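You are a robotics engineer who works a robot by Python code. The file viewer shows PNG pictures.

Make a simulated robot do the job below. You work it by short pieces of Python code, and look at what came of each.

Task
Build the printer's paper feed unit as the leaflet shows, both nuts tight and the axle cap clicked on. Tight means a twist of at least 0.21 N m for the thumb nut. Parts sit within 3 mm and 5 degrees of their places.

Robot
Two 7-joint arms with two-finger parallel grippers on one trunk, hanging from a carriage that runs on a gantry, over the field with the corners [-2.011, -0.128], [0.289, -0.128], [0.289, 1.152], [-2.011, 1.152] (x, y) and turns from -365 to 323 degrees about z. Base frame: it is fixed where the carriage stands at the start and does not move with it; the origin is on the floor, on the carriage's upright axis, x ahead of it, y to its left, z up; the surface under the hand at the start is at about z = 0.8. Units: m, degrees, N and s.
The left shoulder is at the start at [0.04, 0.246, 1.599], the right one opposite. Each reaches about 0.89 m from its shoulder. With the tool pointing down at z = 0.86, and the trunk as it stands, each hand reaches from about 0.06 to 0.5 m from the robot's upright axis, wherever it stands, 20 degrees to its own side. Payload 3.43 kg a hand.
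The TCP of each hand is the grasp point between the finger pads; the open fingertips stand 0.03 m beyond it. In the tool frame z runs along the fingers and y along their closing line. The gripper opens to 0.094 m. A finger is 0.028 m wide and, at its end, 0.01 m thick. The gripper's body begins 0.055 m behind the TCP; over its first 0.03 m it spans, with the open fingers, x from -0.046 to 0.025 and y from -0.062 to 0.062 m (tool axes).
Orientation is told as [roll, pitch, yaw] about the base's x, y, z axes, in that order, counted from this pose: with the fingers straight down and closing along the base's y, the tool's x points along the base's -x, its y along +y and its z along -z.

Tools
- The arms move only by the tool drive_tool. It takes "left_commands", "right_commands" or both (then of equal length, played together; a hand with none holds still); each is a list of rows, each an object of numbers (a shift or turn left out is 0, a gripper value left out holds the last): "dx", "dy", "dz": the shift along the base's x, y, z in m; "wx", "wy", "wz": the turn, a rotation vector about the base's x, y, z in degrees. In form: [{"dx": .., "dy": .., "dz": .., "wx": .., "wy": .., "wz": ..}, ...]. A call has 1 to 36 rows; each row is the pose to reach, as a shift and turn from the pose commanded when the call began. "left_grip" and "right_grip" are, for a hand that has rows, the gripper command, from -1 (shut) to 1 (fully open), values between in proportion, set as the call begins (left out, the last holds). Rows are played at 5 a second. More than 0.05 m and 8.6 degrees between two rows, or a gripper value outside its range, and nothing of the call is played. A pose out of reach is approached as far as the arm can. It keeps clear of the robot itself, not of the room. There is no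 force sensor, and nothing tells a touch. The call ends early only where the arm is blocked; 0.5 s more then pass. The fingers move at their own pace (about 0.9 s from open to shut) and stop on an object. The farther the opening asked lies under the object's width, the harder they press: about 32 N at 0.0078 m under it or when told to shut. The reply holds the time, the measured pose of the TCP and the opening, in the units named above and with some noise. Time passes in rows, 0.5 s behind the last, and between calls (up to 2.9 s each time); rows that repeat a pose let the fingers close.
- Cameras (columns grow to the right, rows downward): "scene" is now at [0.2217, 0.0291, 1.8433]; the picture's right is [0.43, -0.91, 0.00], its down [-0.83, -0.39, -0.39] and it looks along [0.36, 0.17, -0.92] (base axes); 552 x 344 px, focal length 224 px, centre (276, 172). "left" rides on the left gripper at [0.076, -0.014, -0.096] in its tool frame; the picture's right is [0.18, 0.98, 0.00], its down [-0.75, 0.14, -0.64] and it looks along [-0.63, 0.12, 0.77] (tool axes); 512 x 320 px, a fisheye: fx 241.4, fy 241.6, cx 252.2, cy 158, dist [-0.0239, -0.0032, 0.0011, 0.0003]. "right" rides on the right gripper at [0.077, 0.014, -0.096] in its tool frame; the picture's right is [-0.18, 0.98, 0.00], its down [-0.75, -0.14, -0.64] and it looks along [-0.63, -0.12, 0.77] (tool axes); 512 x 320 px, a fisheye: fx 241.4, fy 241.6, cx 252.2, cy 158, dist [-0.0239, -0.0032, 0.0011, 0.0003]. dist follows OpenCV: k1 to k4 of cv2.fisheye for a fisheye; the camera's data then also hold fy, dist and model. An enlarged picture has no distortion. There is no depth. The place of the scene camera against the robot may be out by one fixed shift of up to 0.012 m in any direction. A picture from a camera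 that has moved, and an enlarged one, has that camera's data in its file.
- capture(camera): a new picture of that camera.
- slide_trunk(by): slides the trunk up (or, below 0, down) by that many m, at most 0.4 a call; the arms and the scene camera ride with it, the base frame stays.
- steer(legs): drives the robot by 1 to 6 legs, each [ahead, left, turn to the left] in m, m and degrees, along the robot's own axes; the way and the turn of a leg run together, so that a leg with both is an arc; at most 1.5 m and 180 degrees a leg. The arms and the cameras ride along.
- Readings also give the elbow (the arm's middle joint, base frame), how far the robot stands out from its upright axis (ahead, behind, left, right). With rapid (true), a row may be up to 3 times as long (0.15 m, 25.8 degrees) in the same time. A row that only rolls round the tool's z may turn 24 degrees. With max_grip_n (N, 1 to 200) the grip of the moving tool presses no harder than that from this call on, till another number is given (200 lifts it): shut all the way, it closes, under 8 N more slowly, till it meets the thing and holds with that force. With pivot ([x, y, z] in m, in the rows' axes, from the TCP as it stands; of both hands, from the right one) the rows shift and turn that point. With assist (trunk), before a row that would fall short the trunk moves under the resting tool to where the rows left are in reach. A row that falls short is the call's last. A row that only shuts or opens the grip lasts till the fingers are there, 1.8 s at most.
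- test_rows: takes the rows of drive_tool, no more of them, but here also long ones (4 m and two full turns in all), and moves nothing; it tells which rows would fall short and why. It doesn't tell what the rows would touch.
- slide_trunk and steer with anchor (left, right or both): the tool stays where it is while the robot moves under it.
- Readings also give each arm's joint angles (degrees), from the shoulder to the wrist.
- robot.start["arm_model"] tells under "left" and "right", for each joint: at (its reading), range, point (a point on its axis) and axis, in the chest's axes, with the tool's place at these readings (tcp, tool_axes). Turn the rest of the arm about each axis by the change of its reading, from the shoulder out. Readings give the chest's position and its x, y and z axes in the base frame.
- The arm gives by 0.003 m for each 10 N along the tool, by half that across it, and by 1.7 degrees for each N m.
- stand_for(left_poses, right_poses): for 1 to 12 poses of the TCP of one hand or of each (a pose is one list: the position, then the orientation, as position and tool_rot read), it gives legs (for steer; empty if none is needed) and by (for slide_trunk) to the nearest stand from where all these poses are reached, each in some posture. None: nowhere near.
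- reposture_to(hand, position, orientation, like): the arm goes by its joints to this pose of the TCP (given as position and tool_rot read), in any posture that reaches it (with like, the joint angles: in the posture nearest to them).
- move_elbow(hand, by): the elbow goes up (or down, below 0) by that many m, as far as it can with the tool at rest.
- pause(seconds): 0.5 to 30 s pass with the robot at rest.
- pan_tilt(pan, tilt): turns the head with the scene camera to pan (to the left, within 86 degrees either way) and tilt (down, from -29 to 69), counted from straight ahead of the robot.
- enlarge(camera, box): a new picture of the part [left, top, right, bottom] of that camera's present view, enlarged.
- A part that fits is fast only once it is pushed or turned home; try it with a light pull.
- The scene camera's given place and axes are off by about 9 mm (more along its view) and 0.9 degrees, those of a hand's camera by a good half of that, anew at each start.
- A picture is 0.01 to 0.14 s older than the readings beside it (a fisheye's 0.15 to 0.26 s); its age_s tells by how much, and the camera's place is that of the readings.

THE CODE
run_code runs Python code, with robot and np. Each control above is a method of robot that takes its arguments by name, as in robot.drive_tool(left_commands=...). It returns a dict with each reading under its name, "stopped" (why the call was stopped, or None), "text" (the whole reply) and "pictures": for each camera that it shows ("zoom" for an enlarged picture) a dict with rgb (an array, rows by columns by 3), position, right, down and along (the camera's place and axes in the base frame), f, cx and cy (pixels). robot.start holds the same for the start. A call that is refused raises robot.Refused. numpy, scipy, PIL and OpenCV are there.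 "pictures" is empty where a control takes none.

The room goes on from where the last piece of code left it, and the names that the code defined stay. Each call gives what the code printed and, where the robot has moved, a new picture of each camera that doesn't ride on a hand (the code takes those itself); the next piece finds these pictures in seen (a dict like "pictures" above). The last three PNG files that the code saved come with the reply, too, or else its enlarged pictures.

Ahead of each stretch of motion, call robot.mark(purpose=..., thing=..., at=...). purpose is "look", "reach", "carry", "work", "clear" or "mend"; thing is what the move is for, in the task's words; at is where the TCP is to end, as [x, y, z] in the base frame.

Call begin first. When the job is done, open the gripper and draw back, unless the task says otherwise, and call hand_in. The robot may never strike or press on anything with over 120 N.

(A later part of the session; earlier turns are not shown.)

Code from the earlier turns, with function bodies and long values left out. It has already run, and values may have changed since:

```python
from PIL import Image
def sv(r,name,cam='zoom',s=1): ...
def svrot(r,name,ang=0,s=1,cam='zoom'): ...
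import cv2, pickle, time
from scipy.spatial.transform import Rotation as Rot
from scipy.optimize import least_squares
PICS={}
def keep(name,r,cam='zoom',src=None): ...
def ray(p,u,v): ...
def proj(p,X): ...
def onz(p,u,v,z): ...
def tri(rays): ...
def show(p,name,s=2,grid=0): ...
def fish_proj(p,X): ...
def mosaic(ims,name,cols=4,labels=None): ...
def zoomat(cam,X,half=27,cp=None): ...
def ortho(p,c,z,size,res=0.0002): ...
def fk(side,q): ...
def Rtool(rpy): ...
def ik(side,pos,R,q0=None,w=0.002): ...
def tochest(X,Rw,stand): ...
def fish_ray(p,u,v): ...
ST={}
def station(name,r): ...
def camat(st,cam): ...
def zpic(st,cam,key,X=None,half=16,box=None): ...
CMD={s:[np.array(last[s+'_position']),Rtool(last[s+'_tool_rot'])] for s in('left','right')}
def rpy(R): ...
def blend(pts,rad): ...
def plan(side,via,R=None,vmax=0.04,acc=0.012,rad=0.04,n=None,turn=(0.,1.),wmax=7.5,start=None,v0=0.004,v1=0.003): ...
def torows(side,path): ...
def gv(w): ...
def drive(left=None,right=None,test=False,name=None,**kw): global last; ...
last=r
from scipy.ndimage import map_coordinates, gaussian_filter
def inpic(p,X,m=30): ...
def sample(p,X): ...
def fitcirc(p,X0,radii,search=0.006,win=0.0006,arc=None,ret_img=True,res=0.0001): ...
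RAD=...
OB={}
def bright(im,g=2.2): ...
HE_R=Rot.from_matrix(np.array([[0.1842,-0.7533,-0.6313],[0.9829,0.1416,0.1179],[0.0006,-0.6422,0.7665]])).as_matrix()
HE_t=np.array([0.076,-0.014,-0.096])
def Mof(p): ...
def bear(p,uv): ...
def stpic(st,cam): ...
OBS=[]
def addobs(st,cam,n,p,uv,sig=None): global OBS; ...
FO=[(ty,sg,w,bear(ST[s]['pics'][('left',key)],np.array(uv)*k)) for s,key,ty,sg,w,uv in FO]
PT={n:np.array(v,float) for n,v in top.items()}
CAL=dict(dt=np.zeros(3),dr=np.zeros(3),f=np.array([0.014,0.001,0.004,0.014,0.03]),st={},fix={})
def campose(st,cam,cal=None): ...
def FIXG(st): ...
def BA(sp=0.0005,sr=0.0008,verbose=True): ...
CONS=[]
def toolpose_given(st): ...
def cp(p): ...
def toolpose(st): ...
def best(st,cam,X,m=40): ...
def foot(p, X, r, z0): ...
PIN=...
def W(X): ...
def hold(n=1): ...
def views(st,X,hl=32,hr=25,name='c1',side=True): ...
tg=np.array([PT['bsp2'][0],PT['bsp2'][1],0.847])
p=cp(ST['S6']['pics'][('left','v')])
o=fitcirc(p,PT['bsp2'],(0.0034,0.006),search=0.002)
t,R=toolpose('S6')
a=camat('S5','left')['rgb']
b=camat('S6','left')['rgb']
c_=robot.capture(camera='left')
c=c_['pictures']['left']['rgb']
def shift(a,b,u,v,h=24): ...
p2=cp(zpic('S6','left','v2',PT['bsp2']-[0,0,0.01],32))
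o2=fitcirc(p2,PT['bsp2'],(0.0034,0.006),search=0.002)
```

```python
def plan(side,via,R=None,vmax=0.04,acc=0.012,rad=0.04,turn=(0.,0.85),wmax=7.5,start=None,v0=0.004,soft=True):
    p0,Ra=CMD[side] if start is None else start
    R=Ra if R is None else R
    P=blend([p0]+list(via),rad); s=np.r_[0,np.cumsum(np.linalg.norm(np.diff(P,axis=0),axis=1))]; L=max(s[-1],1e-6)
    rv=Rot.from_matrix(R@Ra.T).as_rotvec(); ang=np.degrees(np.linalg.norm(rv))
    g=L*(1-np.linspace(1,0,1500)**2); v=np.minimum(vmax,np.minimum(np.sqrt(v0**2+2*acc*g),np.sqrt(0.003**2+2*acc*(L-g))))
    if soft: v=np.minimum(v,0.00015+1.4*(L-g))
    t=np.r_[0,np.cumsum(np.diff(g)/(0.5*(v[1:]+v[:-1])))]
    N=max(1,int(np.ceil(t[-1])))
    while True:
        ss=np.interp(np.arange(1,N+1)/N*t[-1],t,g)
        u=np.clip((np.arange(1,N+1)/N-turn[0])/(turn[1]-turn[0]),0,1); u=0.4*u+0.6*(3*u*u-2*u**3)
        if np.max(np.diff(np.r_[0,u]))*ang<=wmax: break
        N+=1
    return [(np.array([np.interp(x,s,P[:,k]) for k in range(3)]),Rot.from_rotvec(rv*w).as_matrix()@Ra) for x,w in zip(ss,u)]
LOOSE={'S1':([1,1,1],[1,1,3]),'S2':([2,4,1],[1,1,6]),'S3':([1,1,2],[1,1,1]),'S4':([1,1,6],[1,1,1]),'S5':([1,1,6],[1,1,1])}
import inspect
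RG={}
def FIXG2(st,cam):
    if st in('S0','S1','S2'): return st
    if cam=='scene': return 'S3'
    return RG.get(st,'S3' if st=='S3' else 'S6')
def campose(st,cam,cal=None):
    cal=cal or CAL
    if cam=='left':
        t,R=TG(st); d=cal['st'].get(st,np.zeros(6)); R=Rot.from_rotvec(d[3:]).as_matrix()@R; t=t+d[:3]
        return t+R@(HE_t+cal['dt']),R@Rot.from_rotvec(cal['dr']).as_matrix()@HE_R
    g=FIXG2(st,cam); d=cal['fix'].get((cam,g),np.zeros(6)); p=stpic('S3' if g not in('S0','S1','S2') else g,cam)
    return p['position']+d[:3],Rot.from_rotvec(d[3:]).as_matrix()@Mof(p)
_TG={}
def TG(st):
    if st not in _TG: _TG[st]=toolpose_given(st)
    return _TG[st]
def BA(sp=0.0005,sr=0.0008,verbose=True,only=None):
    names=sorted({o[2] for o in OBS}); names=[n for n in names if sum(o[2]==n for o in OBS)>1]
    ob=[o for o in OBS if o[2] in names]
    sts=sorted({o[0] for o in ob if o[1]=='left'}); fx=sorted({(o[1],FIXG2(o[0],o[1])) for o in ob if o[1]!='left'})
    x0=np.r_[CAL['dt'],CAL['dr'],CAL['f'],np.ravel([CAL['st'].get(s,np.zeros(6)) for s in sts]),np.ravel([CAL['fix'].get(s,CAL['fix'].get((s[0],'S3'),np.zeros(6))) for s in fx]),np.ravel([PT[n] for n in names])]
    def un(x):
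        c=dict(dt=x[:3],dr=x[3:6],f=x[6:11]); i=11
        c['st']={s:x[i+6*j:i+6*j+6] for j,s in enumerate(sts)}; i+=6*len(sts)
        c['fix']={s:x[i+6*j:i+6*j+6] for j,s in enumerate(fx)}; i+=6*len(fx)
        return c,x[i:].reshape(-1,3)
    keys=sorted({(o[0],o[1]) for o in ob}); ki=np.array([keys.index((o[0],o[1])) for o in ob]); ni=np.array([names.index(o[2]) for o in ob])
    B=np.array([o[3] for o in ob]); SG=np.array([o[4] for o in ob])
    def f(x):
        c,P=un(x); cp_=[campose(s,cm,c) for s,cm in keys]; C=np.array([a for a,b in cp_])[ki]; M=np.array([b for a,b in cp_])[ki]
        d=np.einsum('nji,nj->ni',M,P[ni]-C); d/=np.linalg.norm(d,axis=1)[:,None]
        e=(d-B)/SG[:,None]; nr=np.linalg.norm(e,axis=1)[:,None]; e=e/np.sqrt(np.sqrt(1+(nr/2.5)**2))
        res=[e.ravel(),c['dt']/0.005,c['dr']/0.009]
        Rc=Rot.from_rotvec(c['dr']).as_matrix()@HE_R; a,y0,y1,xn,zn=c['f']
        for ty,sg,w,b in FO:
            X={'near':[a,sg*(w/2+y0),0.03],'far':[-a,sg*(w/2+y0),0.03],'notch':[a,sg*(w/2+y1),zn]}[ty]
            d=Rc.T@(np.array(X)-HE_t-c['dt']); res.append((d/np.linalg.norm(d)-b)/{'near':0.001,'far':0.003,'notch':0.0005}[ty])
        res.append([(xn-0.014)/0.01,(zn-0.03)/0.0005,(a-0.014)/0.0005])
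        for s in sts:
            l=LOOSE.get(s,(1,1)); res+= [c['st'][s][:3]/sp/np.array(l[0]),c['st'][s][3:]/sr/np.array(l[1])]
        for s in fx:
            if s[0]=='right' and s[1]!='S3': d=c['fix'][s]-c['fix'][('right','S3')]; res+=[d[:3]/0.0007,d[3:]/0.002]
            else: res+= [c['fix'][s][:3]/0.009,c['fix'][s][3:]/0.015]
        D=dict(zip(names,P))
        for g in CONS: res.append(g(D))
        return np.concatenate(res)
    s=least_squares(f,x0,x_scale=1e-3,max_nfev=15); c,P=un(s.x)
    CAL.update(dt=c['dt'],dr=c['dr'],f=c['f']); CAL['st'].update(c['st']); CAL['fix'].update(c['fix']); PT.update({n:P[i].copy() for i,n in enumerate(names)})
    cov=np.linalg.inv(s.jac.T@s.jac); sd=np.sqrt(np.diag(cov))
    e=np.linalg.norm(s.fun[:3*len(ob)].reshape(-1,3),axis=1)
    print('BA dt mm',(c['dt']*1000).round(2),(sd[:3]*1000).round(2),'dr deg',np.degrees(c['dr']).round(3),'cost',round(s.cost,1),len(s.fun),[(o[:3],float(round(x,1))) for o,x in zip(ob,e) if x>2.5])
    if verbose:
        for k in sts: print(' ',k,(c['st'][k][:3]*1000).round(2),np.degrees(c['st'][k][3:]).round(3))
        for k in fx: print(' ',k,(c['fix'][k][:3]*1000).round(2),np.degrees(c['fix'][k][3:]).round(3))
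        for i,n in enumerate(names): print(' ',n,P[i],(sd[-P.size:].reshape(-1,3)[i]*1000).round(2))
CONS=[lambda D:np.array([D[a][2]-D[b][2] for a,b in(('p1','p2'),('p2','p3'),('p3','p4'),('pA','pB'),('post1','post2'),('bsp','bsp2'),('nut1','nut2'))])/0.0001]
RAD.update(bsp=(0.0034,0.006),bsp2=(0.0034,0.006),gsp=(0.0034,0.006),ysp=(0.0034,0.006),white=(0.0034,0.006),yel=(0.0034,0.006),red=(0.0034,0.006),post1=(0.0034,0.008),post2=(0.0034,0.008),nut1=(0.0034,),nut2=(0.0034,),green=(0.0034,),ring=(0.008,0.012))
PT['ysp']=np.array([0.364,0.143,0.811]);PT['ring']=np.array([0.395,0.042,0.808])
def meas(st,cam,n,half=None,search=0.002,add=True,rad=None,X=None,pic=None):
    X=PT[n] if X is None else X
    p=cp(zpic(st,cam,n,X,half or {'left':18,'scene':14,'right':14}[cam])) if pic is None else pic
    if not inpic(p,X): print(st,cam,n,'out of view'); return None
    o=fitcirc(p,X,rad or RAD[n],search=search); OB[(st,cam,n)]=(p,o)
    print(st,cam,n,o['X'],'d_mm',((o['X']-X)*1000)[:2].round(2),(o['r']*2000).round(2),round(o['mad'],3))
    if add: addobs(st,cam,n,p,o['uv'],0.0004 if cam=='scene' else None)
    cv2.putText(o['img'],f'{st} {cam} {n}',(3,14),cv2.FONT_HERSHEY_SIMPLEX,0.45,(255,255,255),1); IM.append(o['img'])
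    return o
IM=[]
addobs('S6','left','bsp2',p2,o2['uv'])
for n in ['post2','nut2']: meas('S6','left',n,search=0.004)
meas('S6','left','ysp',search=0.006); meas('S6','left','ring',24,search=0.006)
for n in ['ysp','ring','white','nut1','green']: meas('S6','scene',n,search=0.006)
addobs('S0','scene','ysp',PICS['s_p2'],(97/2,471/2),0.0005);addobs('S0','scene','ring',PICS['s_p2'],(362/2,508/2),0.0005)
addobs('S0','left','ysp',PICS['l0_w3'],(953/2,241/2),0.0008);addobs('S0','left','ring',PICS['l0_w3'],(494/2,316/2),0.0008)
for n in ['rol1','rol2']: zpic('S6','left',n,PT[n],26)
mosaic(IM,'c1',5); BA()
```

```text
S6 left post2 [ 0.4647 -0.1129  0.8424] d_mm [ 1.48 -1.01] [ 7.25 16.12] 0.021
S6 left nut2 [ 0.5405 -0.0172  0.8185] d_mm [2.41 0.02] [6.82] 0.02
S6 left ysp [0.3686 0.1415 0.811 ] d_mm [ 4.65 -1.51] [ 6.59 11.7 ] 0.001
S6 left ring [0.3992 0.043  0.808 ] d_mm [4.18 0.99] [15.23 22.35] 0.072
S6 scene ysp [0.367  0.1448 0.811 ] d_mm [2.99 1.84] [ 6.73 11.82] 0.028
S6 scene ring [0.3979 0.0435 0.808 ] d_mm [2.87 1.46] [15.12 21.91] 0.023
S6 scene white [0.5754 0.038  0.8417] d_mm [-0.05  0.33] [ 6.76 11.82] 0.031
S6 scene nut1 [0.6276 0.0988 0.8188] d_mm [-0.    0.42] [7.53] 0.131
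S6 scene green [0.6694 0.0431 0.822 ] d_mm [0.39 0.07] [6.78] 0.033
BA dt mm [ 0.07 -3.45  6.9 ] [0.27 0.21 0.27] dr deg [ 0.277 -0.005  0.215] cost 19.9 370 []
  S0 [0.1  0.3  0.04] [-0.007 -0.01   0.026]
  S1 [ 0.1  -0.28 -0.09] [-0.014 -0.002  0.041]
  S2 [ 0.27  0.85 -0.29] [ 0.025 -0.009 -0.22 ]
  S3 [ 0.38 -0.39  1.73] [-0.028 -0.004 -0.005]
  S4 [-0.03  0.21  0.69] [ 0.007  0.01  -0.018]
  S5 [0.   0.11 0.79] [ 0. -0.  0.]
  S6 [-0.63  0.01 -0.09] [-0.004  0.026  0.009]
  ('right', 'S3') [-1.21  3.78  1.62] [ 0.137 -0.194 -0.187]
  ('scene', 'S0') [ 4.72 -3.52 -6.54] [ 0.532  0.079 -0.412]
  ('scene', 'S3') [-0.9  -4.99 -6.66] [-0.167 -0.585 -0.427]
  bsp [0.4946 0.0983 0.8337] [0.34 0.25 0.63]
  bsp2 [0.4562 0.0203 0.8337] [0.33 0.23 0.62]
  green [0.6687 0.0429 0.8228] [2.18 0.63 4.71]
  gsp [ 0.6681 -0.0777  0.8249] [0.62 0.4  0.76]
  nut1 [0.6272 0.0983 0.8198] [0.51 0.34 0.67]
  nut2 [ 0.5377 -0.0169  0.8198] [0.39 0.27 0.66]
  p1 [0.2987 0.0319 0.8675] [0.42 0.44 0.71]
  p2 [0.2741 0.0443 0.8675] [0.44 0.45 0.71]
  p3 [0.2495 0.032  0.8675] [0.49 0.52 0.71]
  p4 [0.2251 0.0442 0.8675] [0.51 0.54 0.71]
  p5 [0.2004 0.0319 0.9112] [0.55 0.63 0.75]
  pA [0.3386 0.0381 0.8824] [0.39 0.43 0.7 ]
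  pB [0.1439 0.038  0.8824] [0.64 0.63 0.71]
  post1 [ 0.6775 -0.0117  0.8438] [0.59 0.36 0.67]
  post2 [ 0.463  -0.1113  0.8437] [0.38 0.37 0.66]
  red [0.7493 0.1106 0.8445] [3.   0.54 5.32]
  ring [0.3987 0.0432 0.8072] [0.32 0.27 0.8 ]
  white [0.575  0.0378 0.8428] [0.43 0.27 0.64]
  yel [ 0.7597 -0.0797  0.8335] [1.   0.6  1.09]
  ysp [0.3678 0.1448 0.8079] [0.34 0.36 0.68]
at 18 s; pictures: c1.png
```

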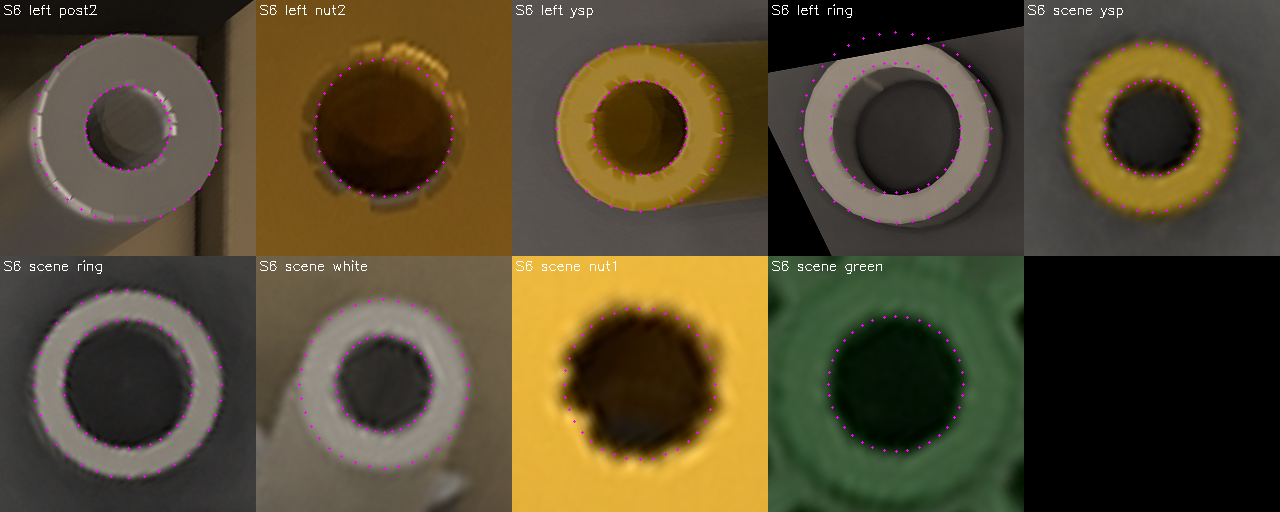

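```python
def delobs(st,cam,n):
    global OBS
    OBS=[o for o in OBS if o[:3]!=(st,cam,n)]
delobs('S6','left','ring'); delobs('S6','scene','nut1'); BA(verbose=False)
t,R=toolpose('S6'); H=R.T@(PT['bsp2']-t); print('top in tool',H, t, rpy(R)); OFF=t-CMD['left'][0]; print(OFF)
Hb=H+[0,0,0.027]
tg=PT['p5']+[0,0,0.006]-R@Hb; print(tg)
c=CMD['left'][0]
path=plan('left',[[c[0],c[1],0.968],W([tg[0],tg[1],0.968]),W(tg)],rad=[0.06,0.02])
robot.mark(purpose='carry',thing='blue spacer',at=[float(x) for x in tg-[0,0,0.088]])
drive(path,name='S7'); print(len(path))
views('S7',PT['p5']+[0,0,0.012],hl=36,hr=20)
Image.fromarray(camat('S7','left')['rgb']).resize((1024,640),Image.LANCZOS).save('c2.png')
```

```text
BA dt mm [ 0.08 -3.44  6.9 ] [0.27 0.21 0.27] dr deg [ 0.279 -0.006  0.216] cost 17.7 364 []
top in tool [-0.001  -0.0001  0.0131] [0.4552 0.0204 0.8468] [-0.1038 -0.0417 -0.1483]
[-0.0016 -0.0005 -0.0012]
[0.1993 0.032  0.9574]
[S7] t=21.3 stop=None L=[0.1997 0.0321 0.9582] rot=[-0.1, 0.0, -0.1] w=0.0109 err_mm=[-1.3 -0.4 -0.3] err_deg=[-0.1  0.  -0.1] q=[14.1, -3.2, -57.9, 95.5, 33.3, -108.6, 115.5]
    ["left joints allow a turn about the tool's z of: [110.0, -70.0]"]
14
at 21 s; pictures: scene, c1.png, c2.png
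```

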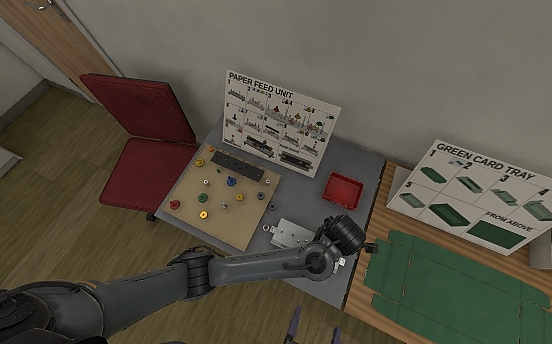

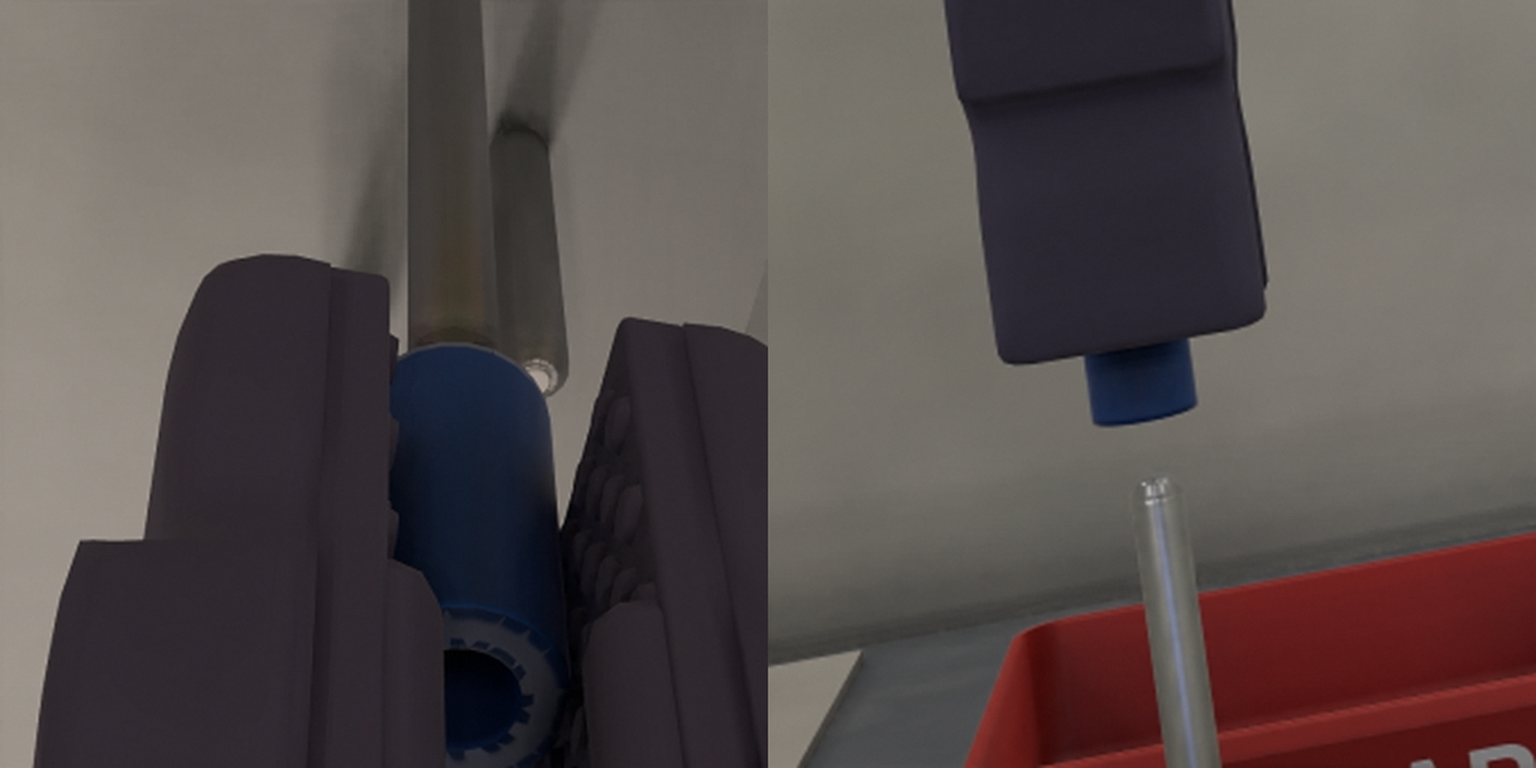

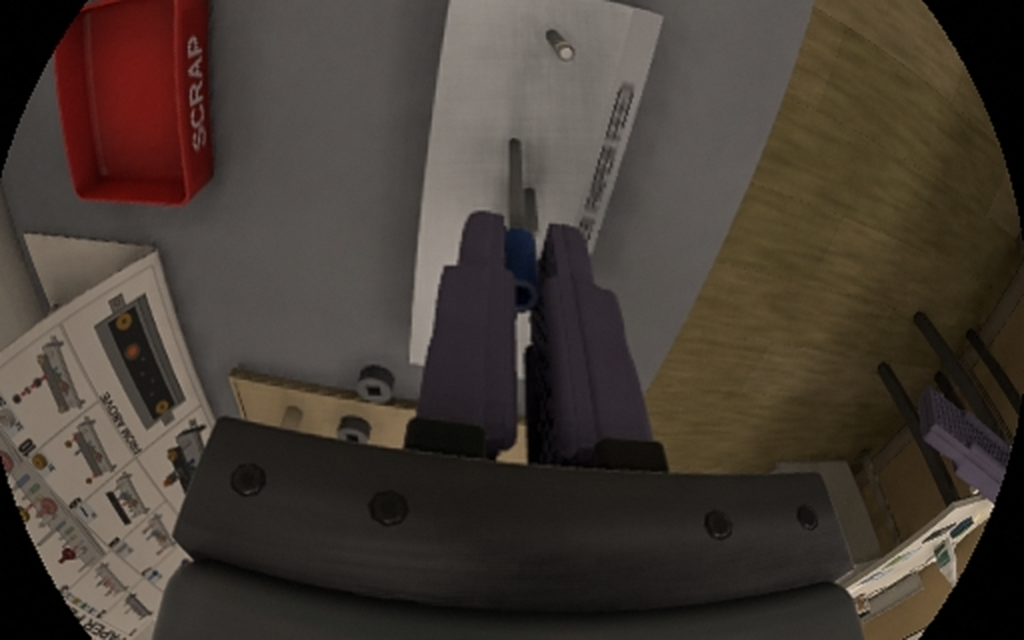

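```python
def vbasis(p,X):
    n=np.array(X[:2])-p['position'][:2]; n/=np.linalg.norm(n); return np.array([n[1],-n[0],0.]),np.r_[n,0]   # e = to the right as seen from the camera
def vert(p,X,zlo,zhi,hw=0.02,res=0.00005):
    e,n=vbasis(p,X); s=np.arange(-hw,hw,res)+res/2; z=np.arange(zhi,zlo,-res)-res/2
    G=np.array([X[0],X[1],0])+s[None,:,None]*e+z[:,None,None]*np.array([0,0,1.])
    uv=proj(p,G); return cv2.remap(p['rgb'],(uv[...,0]-0.5).astype(np.float32),(uv[...,1]-0.5).astype(np.float32),cv2.INTER_CUBIC),s,z
def axis(p,X,zlo,zhi,r,search=0.0025,tol=0.0004):
    im,s,z=vert(p,X,zlo,zhi,r+search+0.002); g=gaussian_filter(np.log(im.astype(np.float32)+10),(3,1.5,0),order=(0,1,0)); g=np.linalg.norm(g,axis=-1); g=np.sqrt(g).mean(0)
    bst=(-1,0,0)
    for i in np.where(np.abs(s+r)<search)[0]:
        js=np.where(np.abs(s-s[i]-2*r)<tol)[0]
        for j in js:
            if g[i]*g[j]>bst[0]: bst=(g[i]*g[j],s[i],s[j])
    return 0.5*(bst[1]+bst[2]),bst[2]-bst[1]
def vshow(items,name='c1'):
    ims=[]
    for p,X,zlo,zhi,hw,marks in items:
        res=(zhi-zlo)/800; im,s,z=vert(p,X,zlo,zhi,hw,res); im=bright(im).copy()[:799]
        for zz in np.arange(np.ceil(zlo*200)/200,zhi,0.005):
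            y=int((zhi-zz)/res); cv2.line(im,(0,y),(12,y),(255,255,0),1); cv2.putText(im,f'{zz:.3f}',(14,y+4),cv2.FONT_HERSHEY_SIMPLEX,0.4,(255,255,0),1)
        for (sv_,z0,z1) in marks:
            x=int(round((sv_+hw)/res-0.5))
            for y in range(int((zhi-z1)/res),int((zhi-z0)/res),6): cv2.circle(im,(x,y),1,(255,0,255),-1)
        ims.append(im)
    Image.fromarray(np.hstack(ims)).save(name+'.png')
pr_=cp(ST['S7']['pics'][('right','v')]); pl_=cp(ST['S7']['pics'][('left','v')]); X=PT['p5']
a=axis(pr_,X,0.896,0.908,0.003); b=axis(pr_,X,0.9175,0.9235,0.006); print('side pin',a,'part',b,vbasis(pr_,X))
c=axis(pl_,X,0.875,0.900,0.003); print('left pin',c,vbasis(pl_,X))
t,R=toolpose('S7'); Xt=t+R@H; o=fitcirc(pl_,Xt,(0.0034,0.006),search=0.0015); print('top',o['X'],o['r'],'pred',Xt,'lateral',(o['X']-X)@vbasis(pl_,X)[0])
vshow([(pr_,X,0.895,0.935,0.016,[(a[0]-a[1]/2,.896,.908),(a[0]+a[1]/2,.896,.908),(b[0]-b[1]/2,.917,.924),(b[0]+b[1]/2,.917,.924)]),(pl_,X,0.875,0.96,0.02,[(c[0]-c[1]/2,.875,.9),(c[0]+c[1]/2,.875,.9),(c[0]+0.006,.91,.95),(c[0],.9,.96)])])
```

```text
side pin (np.float64(-0.002200000000000032), np.float64(0.006049999999999963)) part (np.float64(-0.00225000000000005), np.float64(0.011649999999999928)) (array([-0.9976, -0.0689,  0.    ]), array([ 0.0689, -0.9976,  0.    ]))
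left pin (np.float64(-0.00042500000000004253), np.float64(0.005899999999999964)) (array([ 0.2154, -0.9765,  0.    ]), array([0.9765, 0.2154, 0.    ]))
top [0.2008 0.0317 0.9452] [0.0037 0.0056] pred [0.2008 0.032  0.9452] lateral 0.00028858658971105404
at 21 s; pictures: c1.png
```

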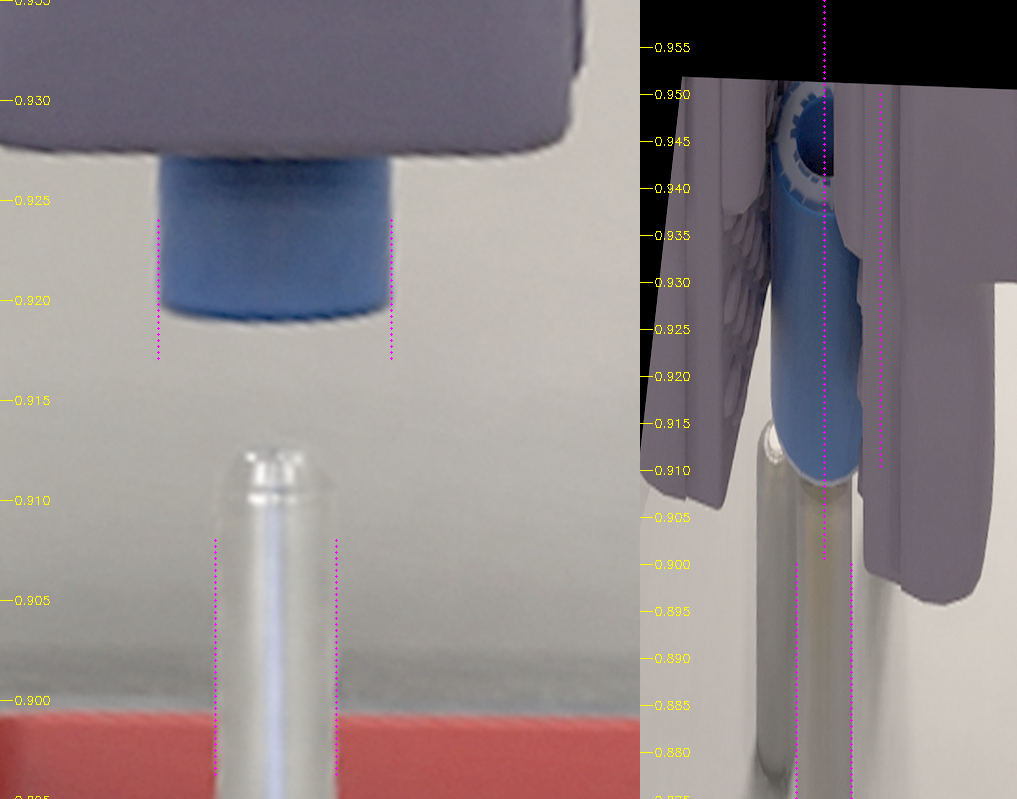

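```python
CAL['fix'][('right','S6')]=CAL['fix'][('right','S3')].copy()
TIPUV=dict(p1=(278,411),p2=(283,412),p3=(288,408),p4=(294,405),p5=(300,485),pB=(342,480),pA=(236.5,386.5))
def rightreg(st,names,add=True):
    out=[]
    for n in names:
        A=ST['S3']['pics'][('right',n)]; B=zpic(st,'right','tip'+n,PT[n]-[0,0,0.01],14); u,v=TIPUV[n]
        s=B['f']/A['f']; M=np.array([[1/s,0,B['cx']*-1/s+A['cx']],[0,1/s,-B['cy']/s+A['cy']]])   # B px -> A px
        Bw=cv2.warpAffine(B['rgb'],M,(512,600),flags=cv2.INTER_AREA); h=22; ui,vi=int(u),int(v)-6
        T=A['rgb'][vi-h:vi+h,ui-h:ui+h]; r_=cv2.matchTemplate(Bw[vi-h-20:vi+h+20,ui-h-20:ui+h+20],T,cv2.TM_CCOEFF_NORMED)
        r_=cv2.resize(r_,None,fx=8,fy=8,interpolation=cv2.INTER_CUBIC); i,j=np.unravel_index(r_.argmax(),r_.shape); d=np.array([(j+.5)/8-.5-20,(i+.5)/8-.5-20])
        out.append((n,d.round(1).tolist(),round(float(r_.max()),2)))
        if add and r_.max()>0.8: addobs(st,'right',n,A,np.array([u,v])+d,0.0006)
    print(out)
rightreg('S7',['p1','p2','p3','p4','p5','pA','pB'])
# left camera: pB tip, pin p5 axis
p=cp(zpic('S7','left','pB',PT['pB'],16)); o=fitcirc(p,PT['pB'],(0.002,0.003),search=0.002); print(o['X'],o['r']); IM=[o['img']]; addobs('S7','left','pB',p,o['uv'],0.0006)
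p=cp(zpic('S7','left','p4',PT['p4'],16)); IM.append(cv2.resize(p['rgb'],(256,256)))
mosaic(IM,'c2',2); BA(verbose=False); print(CAL['fix'],CAL['st']['S7'])
items=[]
for n in ['p3','p4','p5']:
    p=cp(zpic('S7','right','f'+n,[PT[n][0],PT[n][1],0.835],12)); items.append((p,PT[n],0.82,0.84,0.006,[]))
vshow(items)
```

```text
[('p1', [3.4, 3.8], 0.98), ('p2', [3.4, 3.8], 0.97), ('p3', [2.9, 3.7], 0.95), ('p4', [2.6, 3.8], 0.99), ('p5', [2.4, 4.2], 0.93), ('pA', [3.7, 4.2], 0.89), ('pB', [1.6, 4.3], 0.87)]
[0.1441 0.0385 0.8825] [0.002  0.0028]
BA dt mm [ 0.09 -3.42  6.89] [0.27 0.2  0.27] dr deg [ 0.285 -0.008  0.223] cost 19.0 400 []
{('right', 'S3'): array([-0.0011,  0.0037,  0.0018,  0.0023, -0.0033, -0.0033]), ('scene', 'S0'): array([ 0.0052, -0.0032, -0.0064,  0.0092,  0.0019, -0.0076]), ('scene', 'S3'): array([-0.0004, -0.0048, -0.0064, -0.0029, -0.0096, -0.0079]), ('right', 'S6'): array([-0.0013,  0.0035,  0.0014,  0.0033, -0.0031, -0.0038])} [-0.0001 -0.0001 -0.     -0.      0.      0.    ]
at 21 s; pictures: c2.png, c1.png
```

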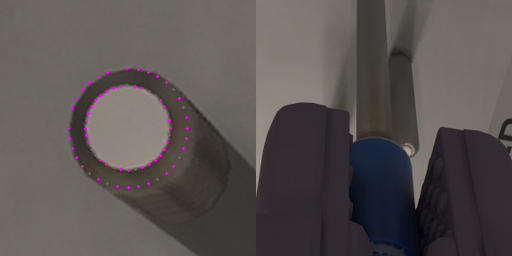

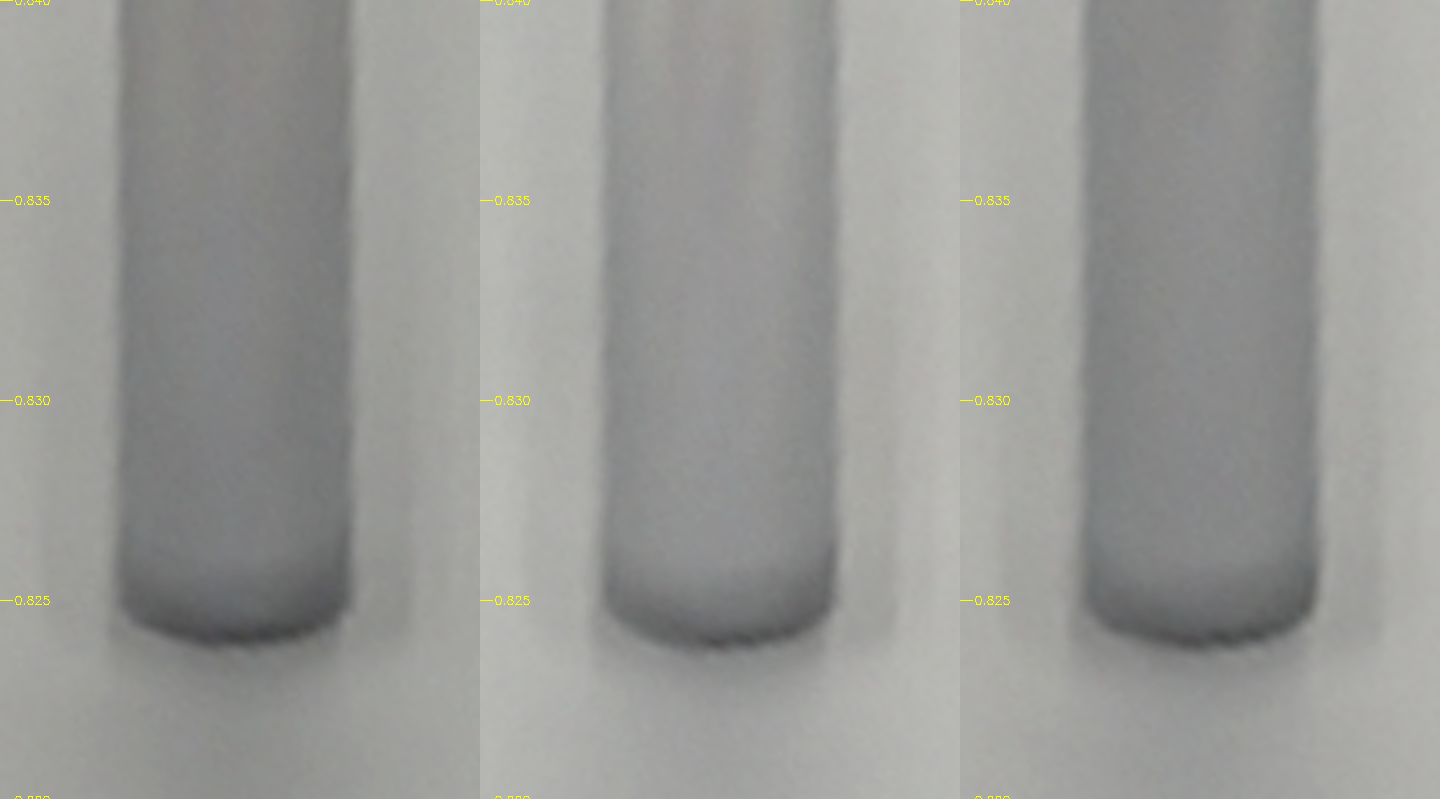

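```python
ZB=0.825
def inspath(dxy,dz,gap=0.006,entry=0.006,vslow=0.004,vmax=0.016,dyaw=0.,soft=True):
    p0,Ra=CMD['left']; L=abs(dz); g=L*(1-np.linspace(1,0,1500)**2)
    v=np.minimum(vmax,np.sqrt(vslow**2+2*0.005*np.maximum(0,g-gap-entry))); v=np.minimum(v,np.sqrt(0.002**2+2*0.005*(L-g))); v=np.minimum(v,np.sqrt(0.0015**2+2*0.003*g))
    if soft: v=np.minimum(v,0.00015+1.4*(L-g))
    t=np.r_[0,np.cumsum(np.diff(g)/(0.5*(v[1:]+v[:-1])))]; N=int(np.ceil(t[-1])); ss=np.interp(np.arange(1,N+1)/N*t[-1],t,g)
    out=[]
    for s in ss:
        u=min(1,s/max(gap*0.5,1e-4)); out.append((p0+[dxy[0]*u,dxy[1]*u,-s],Rot.from_euler('z',dyaw*u,degrees=True).as_matrix()@Ra))
    return out
path=inspath([0.0,0.0004],0.0929); print(len(path))
robot.mark(purpose='carry',thing='blue spacer',at=[0.1995,0.032,0.865])
drive(path,name='S8')
views('S8',[PT['p5'][0],PT['p5'][1],0.842],hl=40,hr=22)
```

```text
13
[S8] t=24.3 stop=None L=[0.1994 0.0328 0.8662] rot=[-0.1, 0.0, -0.1] w=0.0109 err_mm=[-1.6 -0.1  0.6] err_deg=[-0.1  0.  -0.1] q=[7.2, -7.0, -52.0, 82.2, 32.4, -92.4, 110.0]
    ["left joints allow a turn about the tool's z of: [180.0, -30.0]"]
at 24 s; pictures: scene, c1.png
```

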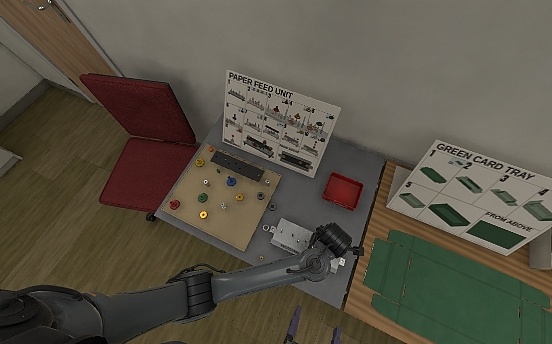

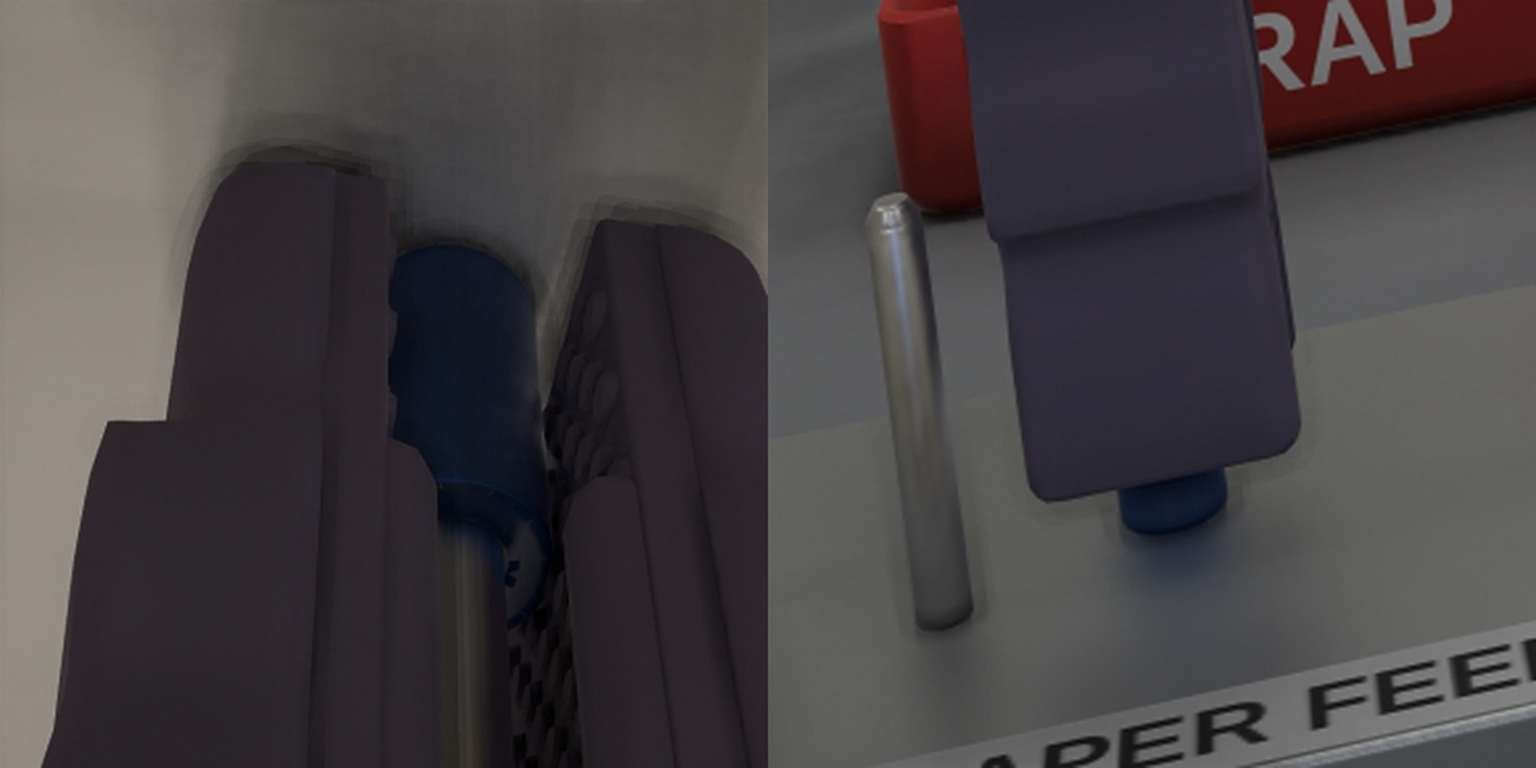

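```python
p=best('S1','left',[0.62,-0.13,0.82]); 
pw=cp(ST['S1']['pics'][('left','wide')])
hs=dict(hA=(349,297),h1=(443,300),h2=(485,340),h3=(552,322),h4=(598,363),h5=(664,344),hB=(794,385),c1=(349,238),c2=(289,351),c3=(818,463),c4=(837,329))
ps_=cp(PICS['s_p1']);ps2=cp(PICS['s_p2'])
sc=dict(hA=(ps_,827,421),h1=(ps_,812,509),h2=(ps_,764,549),h3=(ps_,774,614),h4=(ps_,725,655),h5=(ps2,941,297),hB=(ps2,880,420),c1=(ps_,896,417),c2=(ps_,779,369),c3=(ps2,805,425),c4=(ps2,931,480))
for n,(u,v) in hs.items():
    uv=(512-u/2,512-v/2); X,e=tri([ray(pw,*uv),ray(sc[n][0],sc[n][1]/2,sc[n][2]/2)]); PT[n]=X; print(n,X,np.round(e,4))
    addobs('S1','left',n,pw,uv,0.0012); addobs('S0','scene',n,sc[n][0],(sc[n][1]/2,sc[n][2]/2),0.0006)
    if n[0]=='h': RAD[n]=(0.0036,) if n!='h5' else (0.0085,)
zp=np.mean([PT[n][2] for n in hs]); print(zp)
IM=[]
for n in ['hA','h1','h2','h3','h4','h5','hB']:
    PT[n][2]=zp
    for st in ['S0','S1','S2','S3']:
        p=best(st,'left',PT[n],50)
        if p is not None and p['f']>600: meas(st,'left',n,pic=p,add=False)
mosaic(IM,'e1',8)
```

```text
hA [ 0.7063 -0.129   0.8229] [0.0002 0.0002]
h1 [ 0.6669 -0.1353  0.8215] [0. 0.]
h2 [ 0.643  -0.123   0.8199] [0.0001 0.0001]
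h3 [ 0.618  -0.1351  0.8202] [0. 0.]
h4 [ 0.5936 -0.1225  0.8197] [0. 0.]
h5 [ 0.5684 -0.1341  0.8222] [0. 0.]
hB [ 0.5123 -0.1282  0.8205] [0.0001 0.0001]
c1 [ 0.7218 -0.1554  0.819 ] [0.0002 0.0002]
c2 [ 0.7217 -0.1041  0.8196] [0.0001 0.0001]
c3 [ 0.4982 -0.1019  0.8197] [0.0002 0.0002]
c4 [ 0.4983 -0.1536  0.821 ] [0.0001 0.0001]
0.8205618075288516
S0 left hA [ 0.7076 -0.13    0.8206] d_mm [ 1.32 -1.01] [7.33] 0.068
S1 left hA [ 0.7074 -0.1292  0.8206] d_mm [ 1.09 -0.23] [7.5] 0.028
S2 left hA [ 0.7076 -0.1297  0.8206] d_mm [ 1.3  -0.68] [7.45] 0.03
S0 left h1 [ 0.6675 -0.1361  0.8206] d_mm [ 0.61 -0.78] [7.33] 0.071
S1 left h1 [ 0.6672 -0.1351  0.8206] d_mm [0.21 0.2 ] [7.45] 0.014
S0 left h2 [ 0.643  -0.1235  0.8206] d_mm [-0.   -0.52] [7.38] 0.059
S1 left h2 [ 0.6426 -0.1225  0.8206] d_mm [-0.42  0.41] [7.49] 0.027
S2 left h2 [ 0.6429 -0.123   0.8206] d_mm [-0.13 -0.07] [7.48] 0.029
S3 left h2 [ 0.6437 -0.1236  0.8206] d_mm [ 0.68 -0.65] [7.52] 0.002
S0 left h3 [ 0.6182 -0.1357  0.8206] d_mm [ 0.23 -0.56] [7.41] 0.055
S1 left h3 [ 0.6179 -0.1348  0.8206] d_mm [-0.14  0.31] [7.49] 0.027
S0 left h4 [ 0.5936 -0.1231  0.8206] d_mm [ 0.05 -0.63] [7.42] 0.044
S1 left h5 [ 0.5687 -0.1346  0.8206] d_mm [ 0.27 -0.45] [15.9] 0.023
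S1 left hB [ 0.5119 -0.128   0.8206] d_mm [-0.39  0.17] [7.52] 0.023
at 24 s; pictures: none, as the robot has not moved
```

View /workdir/runs/start0/e1.png

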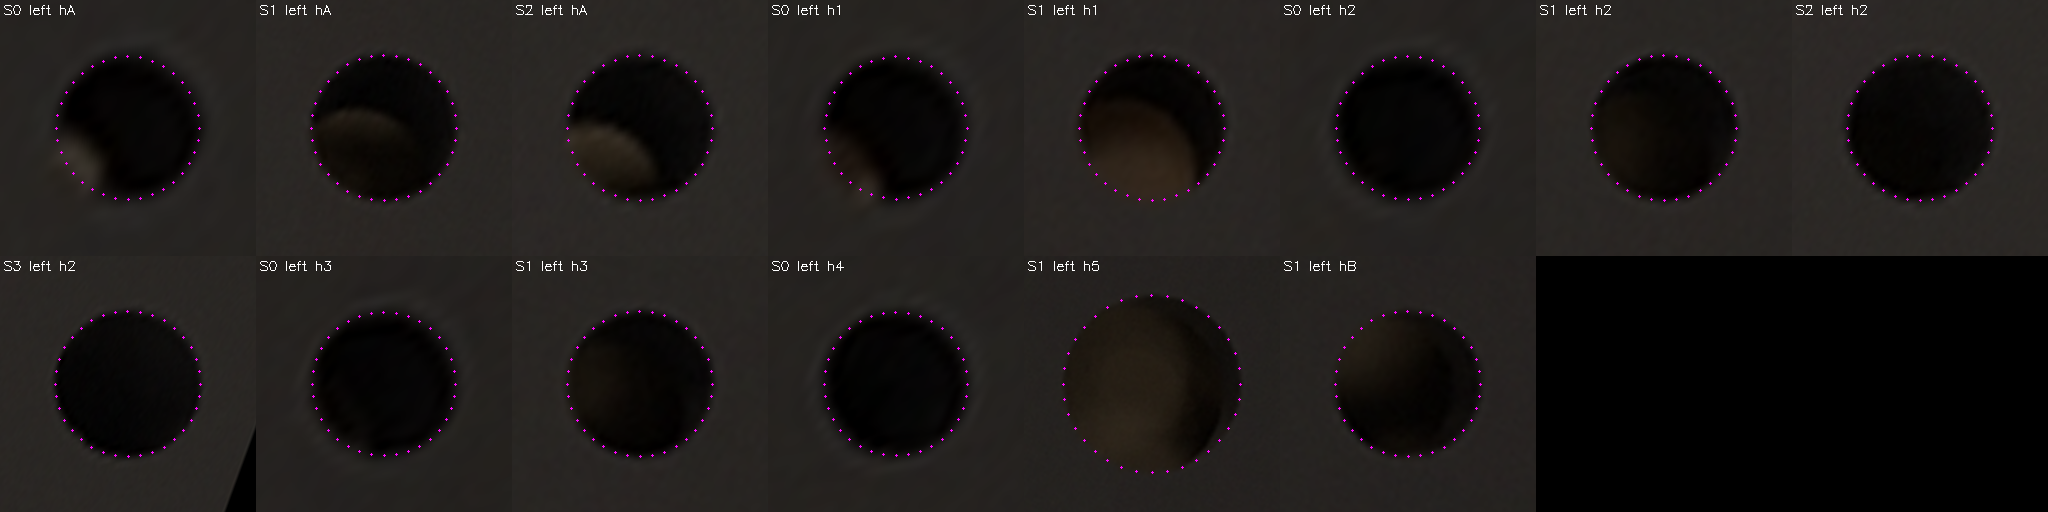

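```python
for (st,cam,n),(p,o) in OB.items():
    if n in('hA','h1','h2','h3','h4','h5','hB') and p['f']>1000: addobs(st,cam,n,p,o['uv'])
def release(w,thing):
    c=CMD['left'][0]+OFF
    robot.mark(purpose='clear',thing=thing,at=[float(x) for x in c])
    return drive(hold(1),left_grip=gv(w))
def reach(tg,yaw,thing,name,zup,zover,w=None,rad=(0.035,0.04),turn=(0.2,0.75),purpose='reach'):
    c=CMD['left'][0]; tg=np.array(tg,float)
    path=plan('left',[[c[0],c[1],zup],W([tg[0],tg[1],zover]),W(tg)],Rtool([0,0,yaw]),rad=list(rad),turn=turn,vmax=0.045)
    robot.mark(purpose=purpose,thing=thing,at=[float(x) for x in tg])
    kw={} if w is None else dict(left_grip=gv(w))
    return drive(path,name=name,**kw)
release(0.032,'blue spacer')
reach([PT['gsp'][0],PT['gsp'][1],0.845],-90,'green spacer','S9',0.965,0.92)
views('S9',PT['gsp']-[0,0,0.008],side=False,name='c1')
IM=[]; o=meas('S9','left','gsp',search=0.003); t,R=toolpose('S9'); print('in tool',R.T@(o['X']-t))
def side(st,name='c2',X=[0.24,0.04,0.855],half=62):
    p=zpic(st,'right','all',X,half); Image.fromarray(p['rgb'][::-1,::-1]).resize((1024,1024),Image.LANCZOS).save(name+'.png')
side('S9')
```

```text
[None] t=25.1 stop=None L=[0.2019 0.0328 0.8645] rot=[-0.1, 0.0, 0.0] w=0.0322 err_mm=[ 0.9 -0.1 -1.1] err_deg=[-0.1 -0.   0. ] q=[7.2, -6.9, -52.0, 82.4, 32.4, -92.4, 110.0]
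    ["left joints allow a turn about the tool's z of: [180.0, -30.0]"]
[S9] t=30.4 stop=None L=[ 0.6136 -0.066   0.9247] rot=[0.1, 0.0, -81.1] w=0.0322 err_mm=[-56.   11.1  78.5] err_deg=[ 0.01 -0.1   8.9 ] q=[9.9, -6.7, 29.5, 95.8, -44.6, -105.4, 24.2]
    ["left hand out of reach, approached as far as the arm can: row 20 (row 20: the arm would meet the robot's body; short by 0.021 m and 3.0 degrees)", "left joints allow a turn about the tool's z of: [0.0, -220.0]"]
S9 left gsp [ 0.6686 -0.0762  0.8251] d_mm [0.69 1.35] [ 6.7  11.93] 0.026
in tool [-0.0196  0.0528  0.0997]
at 30 s; pictures: scene, c1.png, c2.png
```

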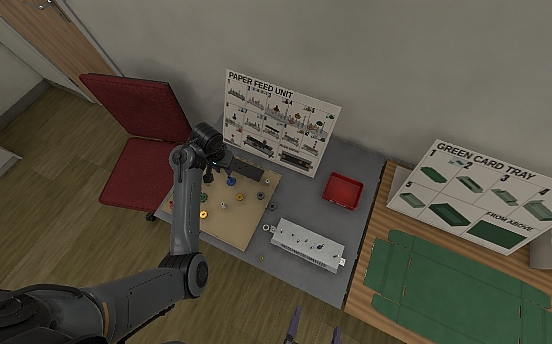

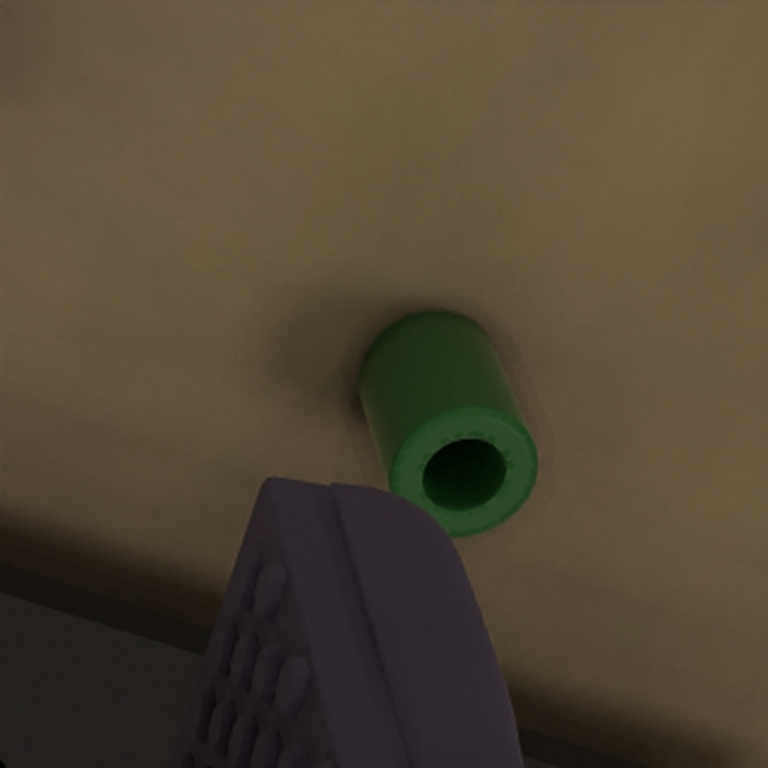

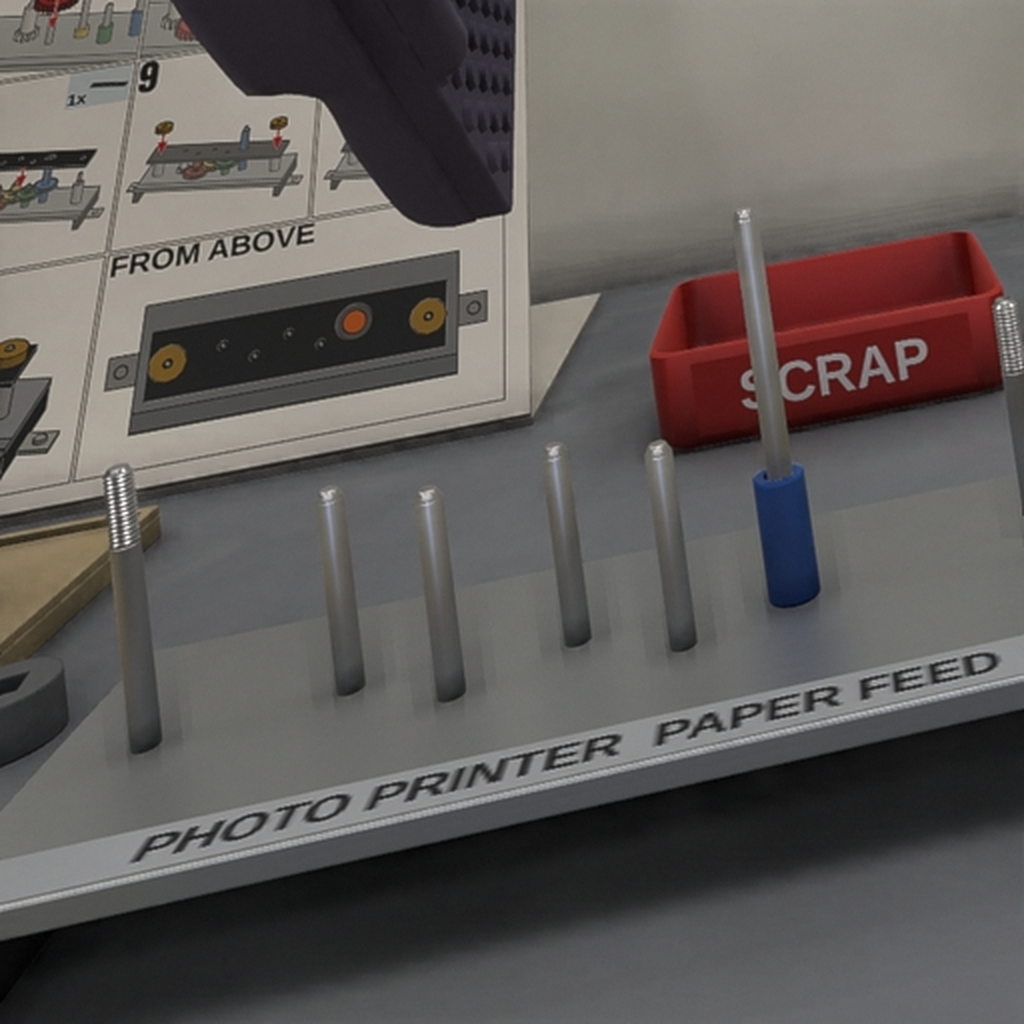

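```python
delobs('S9','left','gsp')
print(last['text'])
def resync():
    t,R=TG(list(ST)[-1]); CMD['left']=[t-OFF,R]
resync()
tg=np.array([PT['gsp'][0],PT['gsp'][1],0.845])
for yaw in(-90,-60,0):
    print(yaw); drive(plan('left',[W([tg[0],tg[1],0.91]),W(tg)],Rtool([0,0,yaw]),rad=0.03,turn=(0,0.6)),test=True)
```

```text
time: 30.4
left_position: [0.6136, -0.066, 0.9247]
left_tool_rot: [0.1, 0.0, -81.1]
left_gripper_width: 0.0322
left_joint angles: [9.9, -6.7, 29.5, 95.8, -44.6, -105.4, 24.2]
left_elbow: [0.4949, 0.2548, 1.0708]
left hand out of reach, approached as far as the arm can: row 20 (row 20: the arm would meet the robot's body; short by 0.021 m and 3.0 degrees)
right_position: [0.1606, 0.24, 0.9803]
right_tool_rot: [-0.4, -54.8, -89.9]
right_gripper_width: 0.0939
right_joint angles: [-45.9, 27.1, -66.1, 129.7, 69.3, -4.5, -10.0]
right_elbow: [-0.0995, 0.5587, 1.1717]
left joints allow a turn about the tool's z of: [0.0, -220.0]
trunk travel left (down, up): [-0.552, 0.229]
robot x, y, heading: [0.2727, 0.3821, -90.2]
stands out: [0.493, 0.258, 0.409, 0.449]
chest position: [0.2724, 0.3815, 1.3983]
chest axes: [[-0.0032, -1.0, -0.0002], [1.0, -0.0032, -0.0001], [0.0001, -0.0002, 1.0]]
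head pan, tilt: [25.2, 66.8]
-90
8 rows: left hand would fall short: row 1, 2 (row 1: the arm would meet the robot's body; short by 0.009 m and 1.0 degrees; another posture of the arm reaches the last pose; with assist the robot looks for a place from which the rows are in reach)
-60
8 rows: every row is in reach
0
24 rows: every row is in reach
at 30 s; pictures: scene
```

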